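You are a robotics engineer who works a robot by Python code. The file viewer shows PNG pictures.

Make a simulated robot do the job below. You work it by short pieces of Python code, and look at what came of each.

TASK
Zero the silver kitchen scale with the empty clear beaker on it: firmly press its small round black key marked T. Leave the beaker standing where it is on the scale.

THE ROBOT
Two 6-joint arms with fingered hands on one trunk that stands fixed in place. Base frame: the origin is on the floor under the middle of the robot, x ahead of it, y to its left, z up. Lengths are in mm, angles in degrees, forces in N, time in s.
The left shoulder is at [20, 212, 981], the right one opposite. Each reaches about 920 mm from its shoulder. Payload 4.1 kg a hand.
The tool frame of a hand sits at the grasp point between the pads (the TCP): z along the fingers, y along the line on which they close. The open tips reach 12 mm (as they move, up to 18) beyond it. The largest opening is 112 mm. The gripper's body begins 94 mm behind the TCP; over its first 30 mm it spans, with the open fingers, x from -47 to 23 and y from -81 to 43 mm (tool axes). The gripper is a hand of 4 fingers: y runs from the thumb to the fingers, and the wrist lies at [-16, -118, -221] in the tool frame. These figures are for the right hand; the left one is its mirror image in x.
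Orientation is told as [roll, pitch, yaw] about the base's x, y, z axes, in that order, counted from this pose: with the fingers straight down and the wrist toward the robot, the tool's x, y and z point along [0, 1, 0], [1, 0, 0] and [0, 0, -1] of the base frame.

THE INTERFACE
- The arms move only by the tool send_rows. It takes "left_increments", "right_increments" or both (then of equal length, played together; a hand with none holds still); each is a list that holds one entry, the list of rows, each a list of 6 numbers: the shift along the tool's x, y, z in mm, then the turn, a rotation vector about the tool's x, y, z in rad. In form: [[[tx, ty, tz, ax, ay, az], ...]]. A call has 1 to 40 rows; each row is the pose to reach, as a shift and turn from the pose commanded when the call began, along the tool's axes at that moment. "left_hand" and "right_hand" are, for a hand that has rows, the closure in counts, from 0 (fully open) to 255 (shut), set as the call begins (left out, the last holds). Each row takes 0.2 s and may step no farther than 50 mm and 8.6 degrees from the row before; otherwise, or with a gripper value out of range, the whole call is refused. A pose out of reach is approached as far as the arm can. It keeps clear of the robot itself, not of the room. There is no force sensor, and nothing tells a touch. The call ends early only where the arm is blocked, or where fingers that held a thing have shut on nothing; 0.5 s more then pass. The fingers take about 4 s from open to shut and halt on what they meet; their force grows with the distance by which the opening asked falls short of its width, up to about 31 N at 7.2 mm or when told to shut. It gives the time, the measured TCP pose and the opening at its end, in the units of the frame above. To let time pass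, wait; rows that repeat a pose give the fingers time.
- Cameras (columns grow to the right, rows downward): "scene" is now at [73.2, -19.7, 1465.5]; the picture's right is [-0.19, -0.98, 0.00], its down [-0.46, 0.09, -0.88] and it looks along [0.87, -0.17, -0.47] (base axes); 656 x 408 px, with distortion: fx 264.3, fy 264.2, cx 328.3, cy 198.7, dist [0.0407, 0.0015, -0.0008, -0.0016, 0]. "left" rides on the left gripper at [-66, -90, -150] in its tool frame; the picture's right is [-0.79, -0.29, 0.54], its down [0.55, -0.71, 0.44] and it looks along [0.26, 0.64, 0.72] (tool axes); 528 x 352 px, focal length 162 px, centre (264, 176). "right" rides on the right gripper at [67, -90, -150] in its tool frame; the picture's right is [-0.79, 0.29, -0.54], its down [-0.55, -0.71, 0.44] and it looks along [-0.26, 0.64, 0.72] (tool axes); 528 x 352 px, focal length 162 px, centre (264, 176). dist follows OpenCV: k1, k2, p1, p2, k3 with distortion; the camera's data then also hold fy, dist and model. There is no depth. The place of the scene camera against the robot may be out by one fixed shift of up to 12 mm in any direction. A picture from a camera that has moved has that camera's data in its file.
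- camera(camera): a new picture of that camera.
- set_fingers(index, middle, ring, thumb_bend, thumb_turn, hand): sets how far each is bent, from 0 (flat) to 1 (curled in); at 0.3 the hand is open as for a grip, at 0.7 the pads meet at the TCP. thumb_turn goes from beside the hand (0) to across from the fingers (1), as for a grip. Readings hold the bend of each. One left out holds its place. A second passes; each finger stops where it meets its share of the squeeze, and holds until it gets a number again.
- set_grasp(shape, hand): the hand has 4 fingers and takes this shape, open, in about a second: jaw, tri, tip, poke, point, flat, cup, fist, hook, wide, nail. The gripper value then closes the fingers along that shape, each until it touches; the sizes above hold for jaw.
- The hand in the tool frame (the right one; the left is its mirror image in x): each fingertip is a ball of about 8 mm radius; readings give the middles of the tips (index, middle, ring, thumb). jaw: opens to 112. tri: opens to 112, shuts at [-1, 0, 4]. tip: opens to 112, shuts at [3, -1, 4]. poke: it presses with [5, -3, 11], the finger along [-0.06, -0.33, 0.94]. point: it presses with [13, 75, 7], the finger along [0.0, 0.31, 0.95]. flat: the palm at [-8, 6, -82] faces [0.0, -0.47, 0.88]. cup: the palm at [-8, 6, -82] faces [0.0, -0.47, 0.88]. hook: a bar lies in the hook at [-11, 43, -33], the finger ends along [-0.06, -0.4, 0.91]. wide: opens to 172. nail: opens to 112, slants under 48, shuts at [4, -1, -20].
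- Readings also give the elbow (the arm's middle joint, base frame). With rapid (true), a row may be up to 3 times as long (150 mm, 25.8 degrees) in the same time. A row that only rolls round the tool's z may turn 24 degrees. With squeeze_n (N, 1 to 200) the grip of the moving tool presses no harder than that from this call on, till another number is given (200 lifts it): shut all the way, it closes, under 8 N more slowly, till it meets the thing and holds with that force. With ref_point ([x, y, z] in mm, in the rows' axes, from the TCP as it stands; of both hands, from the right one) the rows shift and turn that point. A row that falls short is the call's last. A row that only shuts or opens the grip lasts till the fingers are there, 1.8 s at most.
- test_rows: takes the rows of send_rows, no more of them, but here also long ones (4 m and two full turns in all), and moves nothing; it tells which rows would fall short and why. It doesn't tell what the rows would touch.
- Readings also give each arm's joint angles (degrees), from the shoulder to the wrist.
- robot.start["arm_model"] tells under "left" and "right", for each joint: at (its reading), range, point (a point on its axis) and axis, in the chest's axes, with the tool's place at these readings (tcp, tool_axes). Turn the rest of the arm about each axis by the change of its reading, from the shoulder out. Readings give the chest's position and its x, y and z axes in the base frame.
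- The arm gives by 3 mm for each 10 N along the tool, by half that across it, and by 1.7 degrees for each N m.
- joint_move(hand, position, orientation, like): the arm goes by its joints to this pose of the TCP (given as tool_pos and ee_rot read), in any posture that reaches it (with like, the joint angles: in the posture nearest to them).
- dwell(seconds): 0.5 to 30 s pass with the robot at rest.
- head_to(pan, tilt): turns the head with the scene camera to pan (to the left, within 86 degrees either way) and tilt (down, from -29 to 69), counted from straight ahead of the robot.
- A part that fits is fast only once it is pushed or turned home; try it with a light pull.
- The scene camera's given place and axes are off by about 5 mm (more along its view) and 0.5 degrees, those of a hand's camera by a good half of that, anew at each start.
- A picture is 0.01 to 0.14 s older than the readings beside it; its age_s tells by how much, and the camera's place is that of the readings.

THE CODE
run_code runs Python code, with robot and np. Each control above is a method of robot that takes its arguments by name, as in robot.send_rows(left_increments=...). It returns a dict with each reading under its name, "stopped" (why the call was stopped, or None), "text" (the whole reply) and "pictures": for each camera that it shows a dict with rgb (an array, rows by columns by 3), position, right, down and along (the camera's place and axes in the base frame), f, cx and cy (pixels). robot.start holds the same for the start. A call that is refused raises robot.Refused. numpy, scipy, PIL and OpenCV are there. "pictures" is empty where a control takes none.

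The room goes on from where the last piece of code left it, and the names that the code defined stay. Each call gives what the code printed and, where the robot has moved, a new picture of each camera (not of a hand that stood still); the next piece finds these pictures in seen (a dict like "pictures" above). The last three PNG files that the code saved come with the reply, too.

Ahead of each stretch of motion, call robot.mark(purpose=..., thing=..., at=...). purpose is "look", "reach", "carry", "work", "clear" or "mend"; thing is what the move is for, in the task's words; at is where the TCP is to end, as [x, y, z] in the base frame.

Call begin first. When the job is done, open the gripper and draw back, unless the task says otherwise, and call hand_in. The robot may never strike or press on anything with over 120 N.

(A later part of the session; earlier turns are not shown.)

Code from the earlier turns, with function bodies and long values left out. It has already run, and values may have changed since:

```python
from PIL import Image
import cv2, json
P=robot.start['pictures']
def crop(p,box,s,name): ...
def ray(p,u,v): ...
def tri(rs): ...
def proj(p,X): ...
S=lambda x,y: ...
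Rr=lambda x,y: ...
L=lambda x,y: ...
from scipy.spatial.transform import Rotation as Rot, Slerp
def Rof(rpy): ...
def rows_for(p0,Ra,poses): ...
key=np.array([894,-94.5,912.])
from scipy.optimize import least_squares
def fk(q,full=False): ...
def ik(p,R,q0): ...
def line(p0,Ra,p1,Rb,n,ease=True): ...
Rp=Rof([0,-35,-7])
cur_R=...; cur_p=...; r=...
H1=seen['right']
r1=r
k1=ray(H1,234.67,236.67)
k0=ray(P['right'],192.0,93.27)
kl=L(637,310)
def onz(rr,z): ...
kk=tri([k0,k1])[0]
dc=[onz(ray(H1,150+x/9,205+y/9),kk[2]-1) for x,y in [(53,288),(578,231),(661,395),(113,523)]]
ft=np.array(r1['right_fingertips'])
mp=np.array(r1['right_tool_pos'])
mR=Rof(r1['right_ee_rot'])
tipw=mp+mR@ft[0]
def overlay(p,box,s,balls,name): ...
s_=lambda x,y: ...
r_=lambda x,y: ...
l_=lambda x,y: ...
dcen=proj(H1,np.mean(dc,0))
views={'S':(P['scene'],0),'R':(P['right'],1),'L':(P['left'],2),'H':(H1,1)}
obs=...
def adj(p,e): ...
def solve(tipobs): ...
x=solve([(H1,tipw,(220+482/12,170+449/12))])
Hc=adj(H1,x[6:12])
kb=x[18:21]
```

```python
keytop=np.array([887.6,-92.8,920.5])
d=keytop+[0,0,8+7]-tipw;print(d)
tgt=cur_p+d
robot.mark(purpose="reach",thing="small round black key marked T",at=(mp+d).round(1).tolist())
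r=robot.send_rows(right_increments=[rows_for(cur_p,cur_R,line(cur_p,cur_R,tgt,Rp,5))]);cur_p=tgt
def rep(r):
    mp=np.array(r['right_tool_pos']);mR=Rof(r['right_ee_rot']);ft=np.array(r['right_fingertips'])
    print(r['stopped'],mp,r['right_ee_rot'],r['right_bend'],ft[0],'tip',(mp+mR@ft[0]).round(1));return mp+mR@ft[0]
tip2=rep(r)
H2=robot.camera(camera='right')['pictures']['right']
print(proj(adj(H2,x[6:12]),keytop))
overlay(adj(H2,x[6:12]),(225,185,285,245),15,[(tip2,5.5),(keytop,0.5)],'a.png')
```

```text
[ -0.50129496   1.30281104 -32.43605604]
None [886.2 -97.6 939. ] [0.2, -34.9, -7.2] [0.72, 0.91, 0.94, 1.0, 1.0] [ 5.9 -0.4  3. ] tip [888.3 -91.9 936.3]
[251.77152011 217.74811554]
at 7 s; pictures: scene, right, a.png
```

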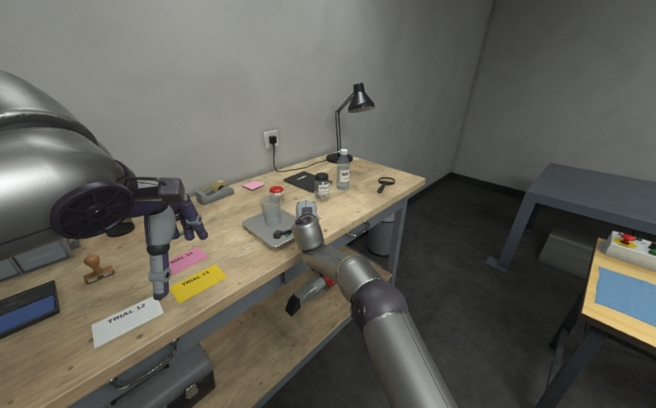

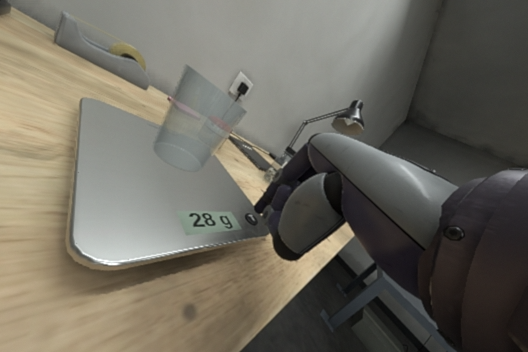

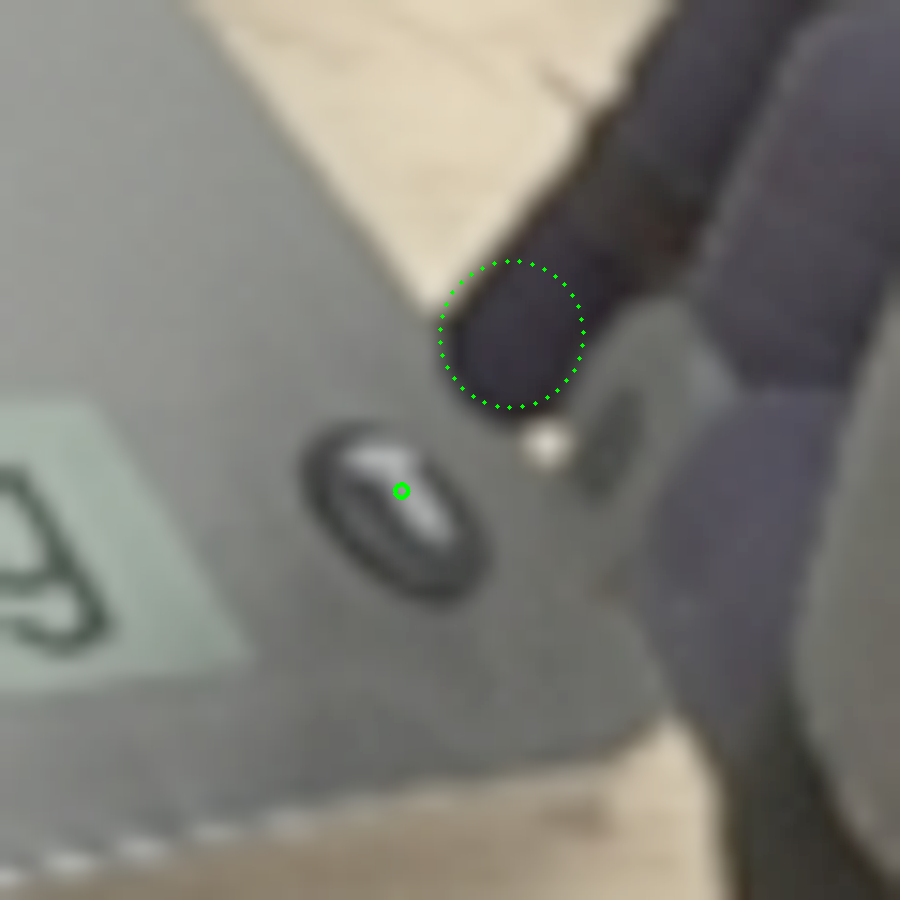

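```python
d=np.array([-0.5,-0.6,-15.5]);tgt=cur_p+d
robot.mark(purpose="work",thing="small round black key marked T",at=(np.array(r['right_tool_pos'])+d).round(1).tolist())
r=robot.send_rows(right_increments=[rows_for(cur_p,cur_R,[(cur_p+d*s,Rp) for s in (0.25,0.5,0.7,0.87,1)])]);cur_p=tgt
tip3=rep(r)
H3=robot.camera(camera='right')['pictures']['right']
crop(H3,(170,170,300,250),8,'a.png')
overlay(adj(H3,x[6:12]),(225,185,285,245),15,[(keytop,0.5)],'b.png')
```

```text
None [887.  -97.7 926.1] [0.5, -35.1, -7.2] [0.71, 0.91, 0.94, 1.0, 1.0] [6.  1.3 3.5] tip [890.8 -92.1 924. ]
at 8 s; pictures: scene, right, a.png, b.png
```

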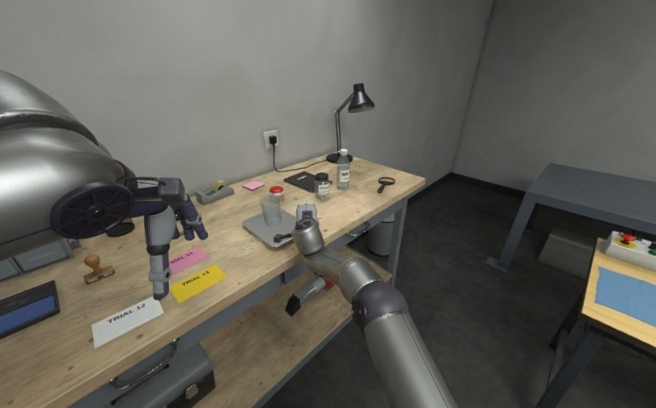

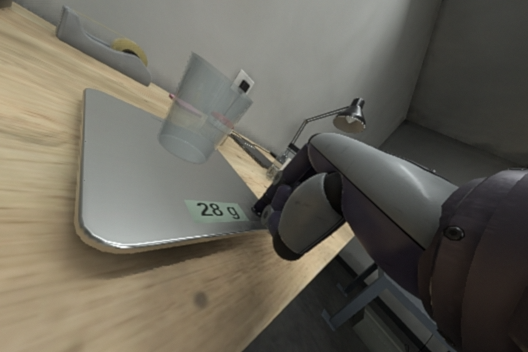

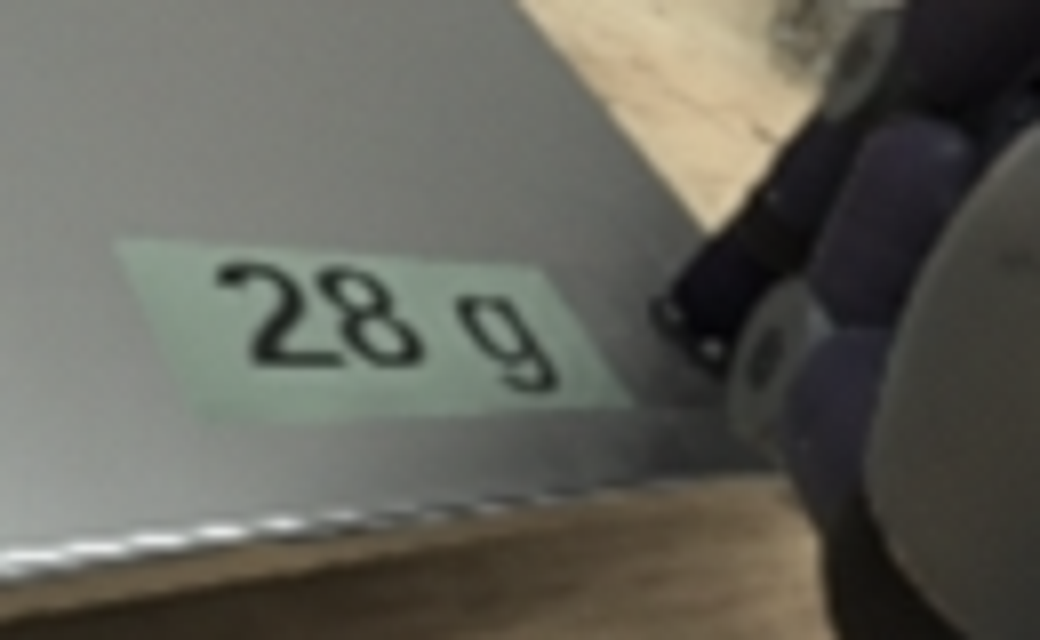

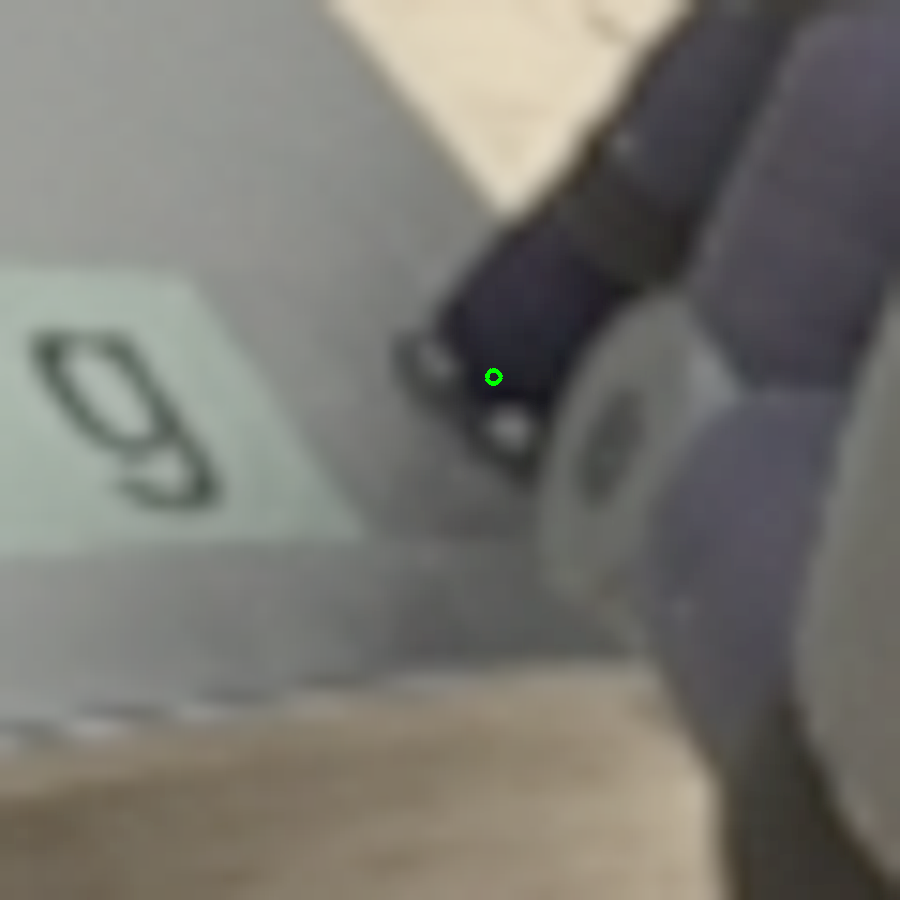

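```python
d=np.array([-0.8,0,-4.0]);tgt=cur_p+d
robot.mark(purpose="work",thing="small round black key marked T",at=(np.array(r['right_tool_pos'])+d).round(1).tolist())
r=robot.send_rows(right_increments=[rows_for(cur_p,cur_R,[(cur_p+d*s,Rp) for s in (0.5,1)])]);cur_p=tgt
tip4=rep(r)
H4=robot.camera(camera='right')['pictures']['right']
crop(H4,(170,170,300,250),8,'a.png')
overlay(adj(H4,x[6:12]),(225,185,285,245),15,[(keytop,0.5)],'b.png')
```

```text
None [884.6 -97.3 925.8] [0.6, -35.5, -7.4] [0.71, 0.91, 0.94, 1.0, 1.0] [5.9 2.2 3.7] tip [889.2 -91.9 924.1]
at 9 s; pictures: scene, a.png, b.png
```

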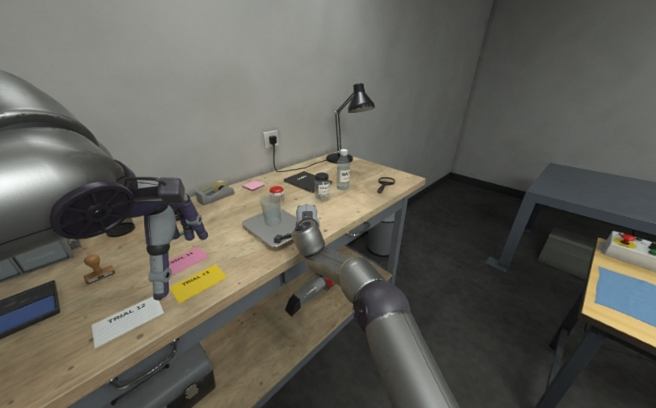

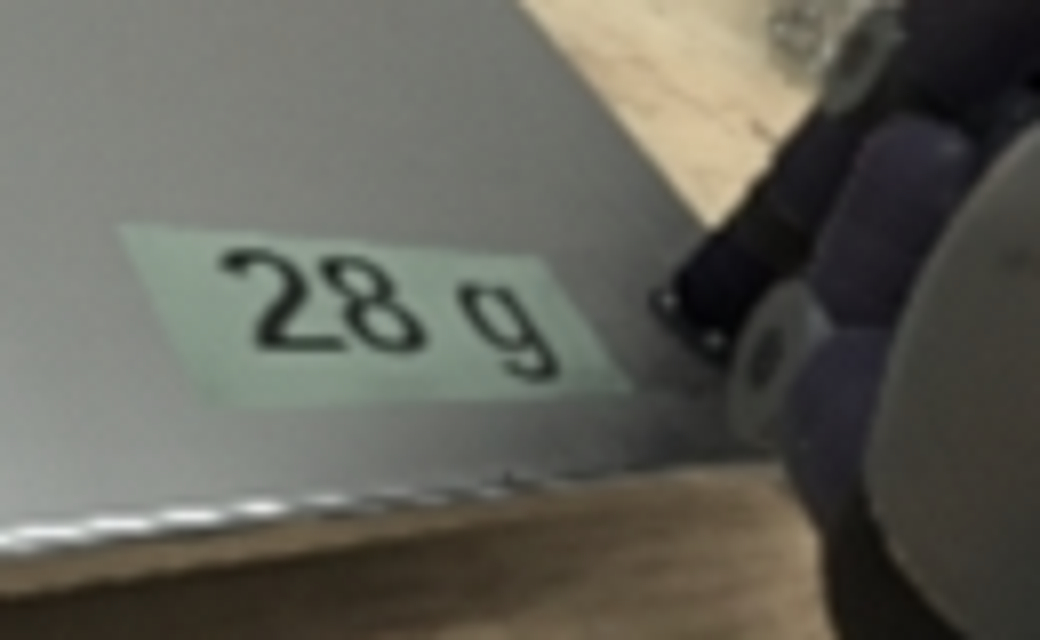

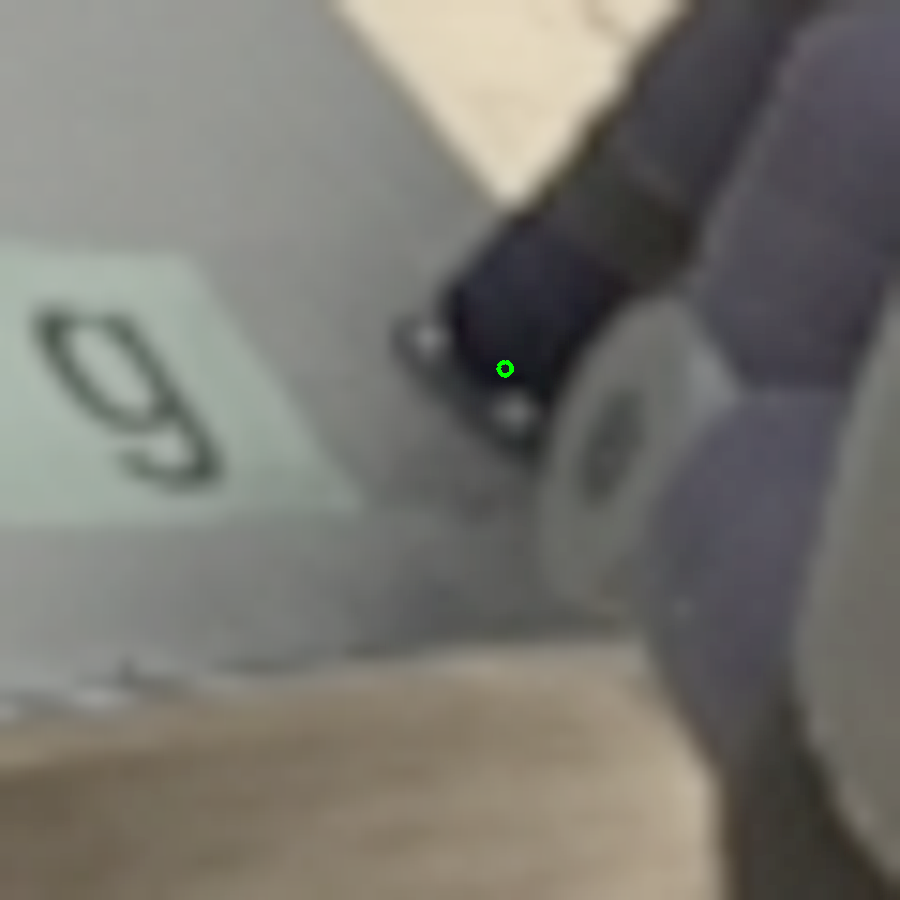

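```python
d=np.array([0,0,36.0]);tgt=cur_p+d
robot.mark(purpose="clear",thing="small round black key marked T",at=tgt.round(1).tolist())
r=robot.send_rows(right_increments=[rows_for(cur_p,cur_R,line(cur_p,cur_R,tgt,Rp,4))]);cur_p=tgt
rep(r)
H5=robot.camera(camera='right')['pictures']['right']
crop(H5,(160,180,290,260),8,'a.png')
```

```text
None [886.4 -97.3 953.7] [0.2, -34.9, -7.1] [0.72, 0.91, 0.94, 1.0, 1.0] [ 6.1 -1.   2.6] tip [887.8 -91.3 951. ]
at 10 s; pictures: scene, right, a.png
```

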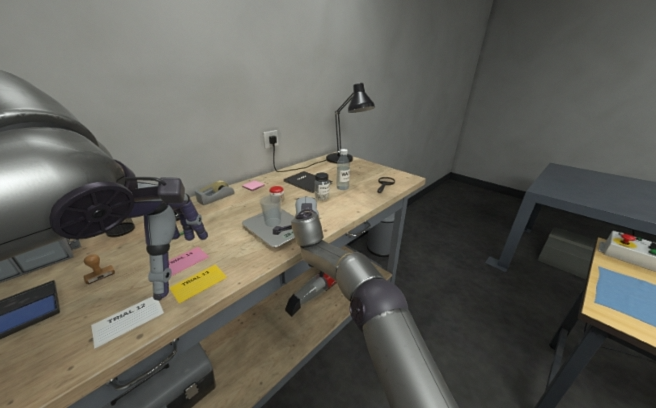

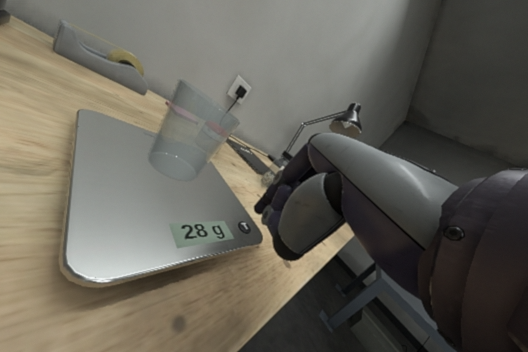

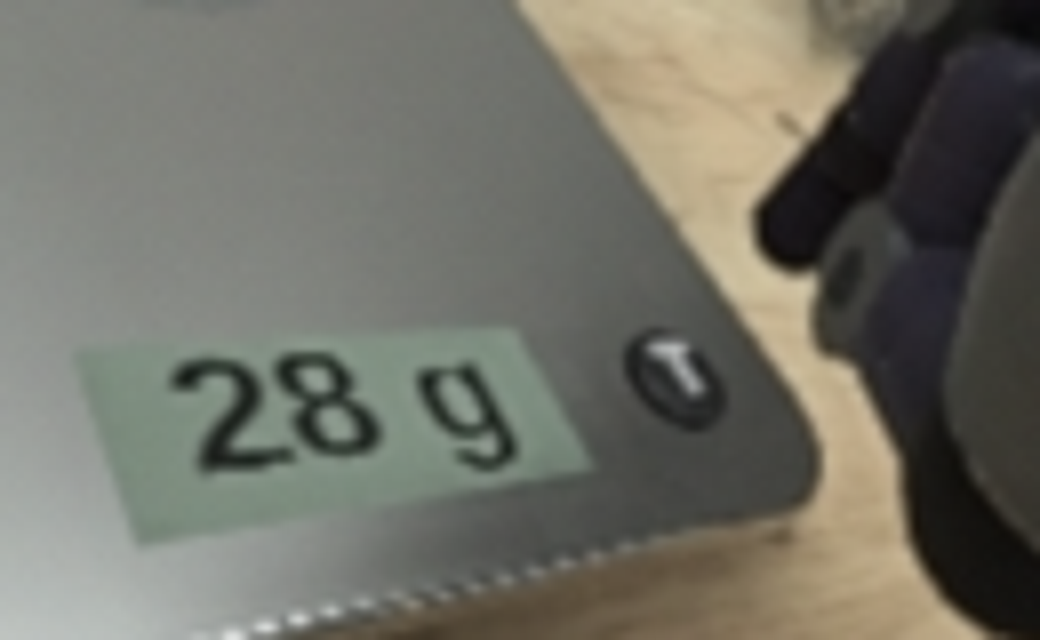

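```python
r=robot.dwell(seconds=1.5);rep(r)
H6=robot.camera(camera='right')['pictures']['right']
crop(H6,(160,180,290,260),8,'a.png')
```

```text
None [886.4 -97.2 953.6] [0.1, -34.9, -7.1] [0.71, 0.91, 0.94, 1.0, 1.0] [ 6.1 -0.1  2.7] tip [888.6 -91.3 951.3]
at 12 s; pictures: scene, a.png
```

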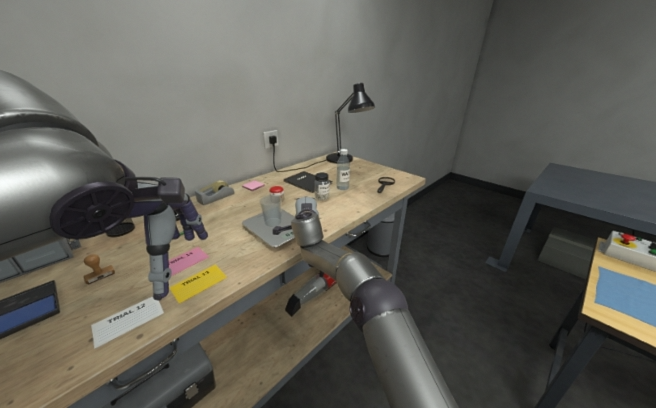

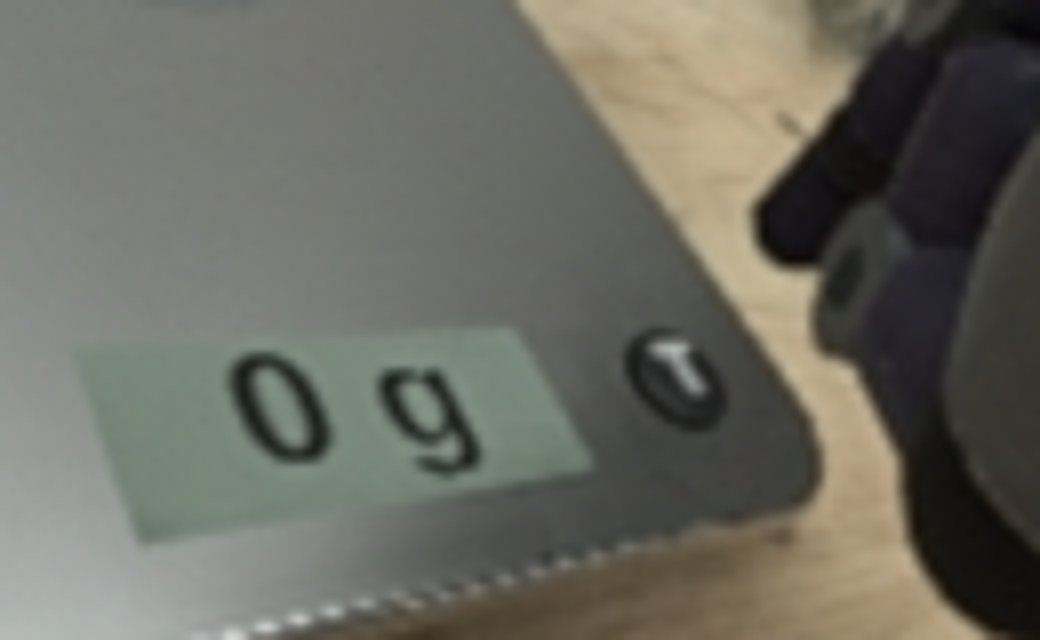

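```python
tgt=np.array([760,-175,1050.]);Rt=Rof([0,-25,-7])
rows=rows_for(cur_p,cur_R,line(cur_p,cur_R,tgt,Rt,8))
t=robot.test_rows(right_increments=[rows]);print(t['text'])
if 'every row' in t['text']:
    robot.mark(purpose="clear",thing="silver kitchen scale",at=tgt.tolist())
    r=robot.send_rows(right_increments=[rows]);cur_p,cur_R=tgt,Rt
    r=robot.set_grasp(shape="jaw",hand="right");rep(r);print(r['right_gripper_width'])
H7=robot.camera(camera='right')['pictures']['right']
u,v=proj(H7,keytop).astype(int)
crop(H7,(u-110,v-110,u+40,v+40),6,'a.png')
L7=robot.camera(camera='left')['pictures']['left']
Image.fromarray(np.hstack([P['left']['rgb'][75:150,240:330],L7['rgb'][75:150,240:330]])).resize((1260,525),Image.BICUBIC).save('b.png')
```

```text
every row is in reach
right fingertips at the last pose, as now bent (base frame): [[763.0, -168.0, 1046.0], [731.0, -182.0, 1074.0], [720.0, -196.0, 1081.0], [740.0, -165.0, 1088.0]]
None [ 762.1 -174.4 1048.4] [0.3, -25.1, -7.0] [0.31, 0.33, 0.37, 0.33, 0.98] [11.8 61.8  3.9] tip [ 820.7 -169.7 1071.1]
105.6
at 15 s; pictures: scene, right, a.png, b.png
```

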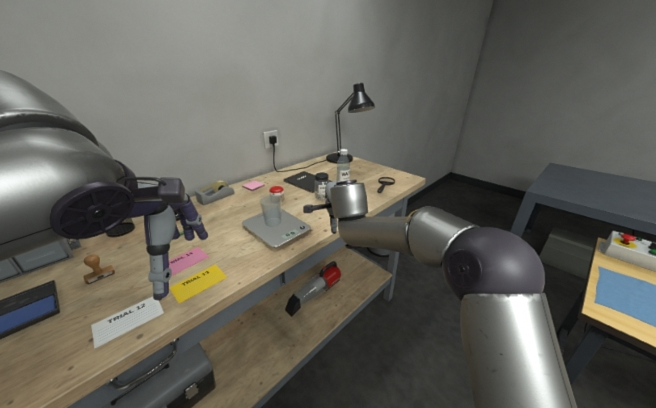

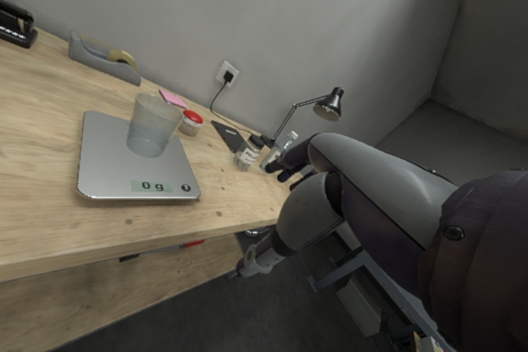

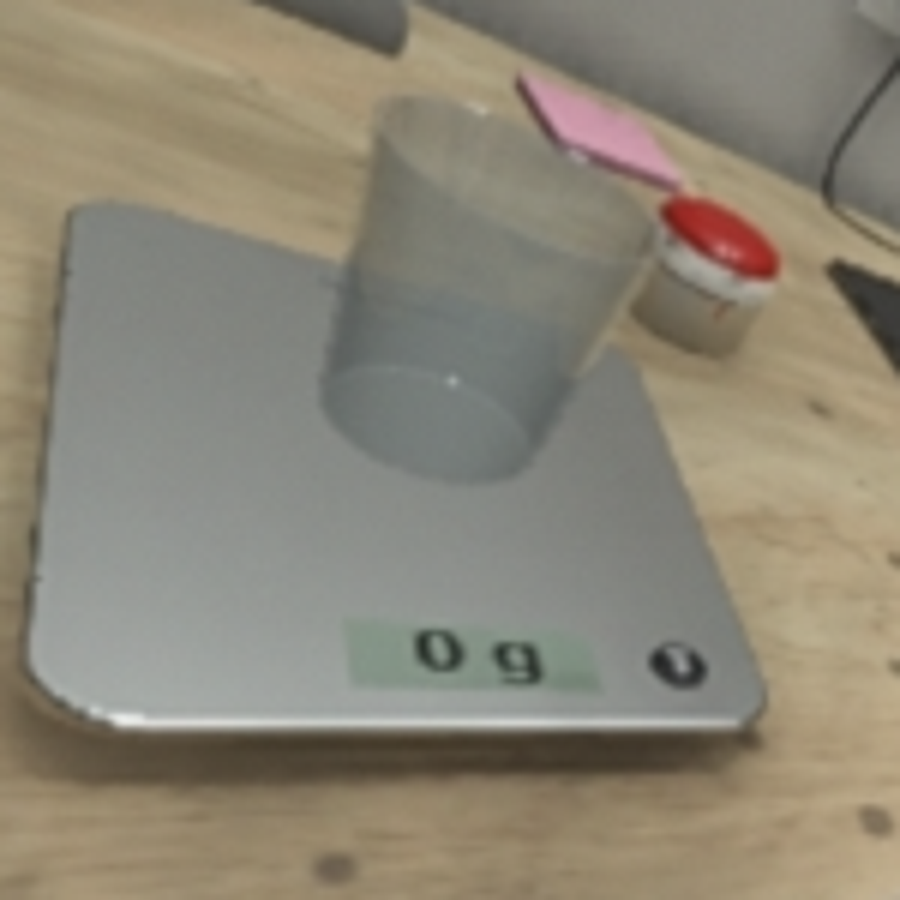

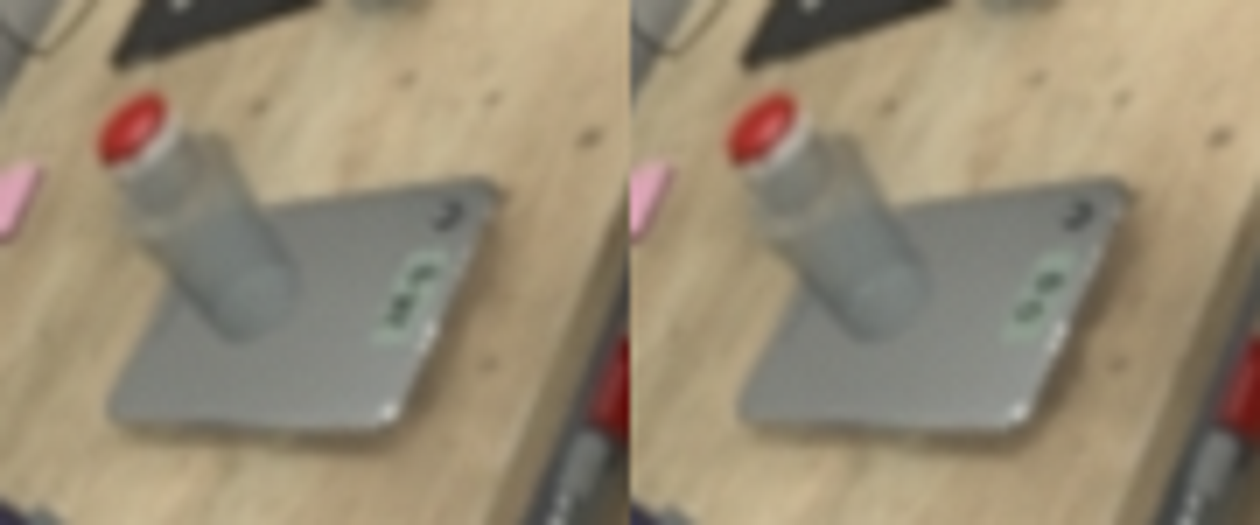

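Request:
hand_in()

```text
Handed in.
```

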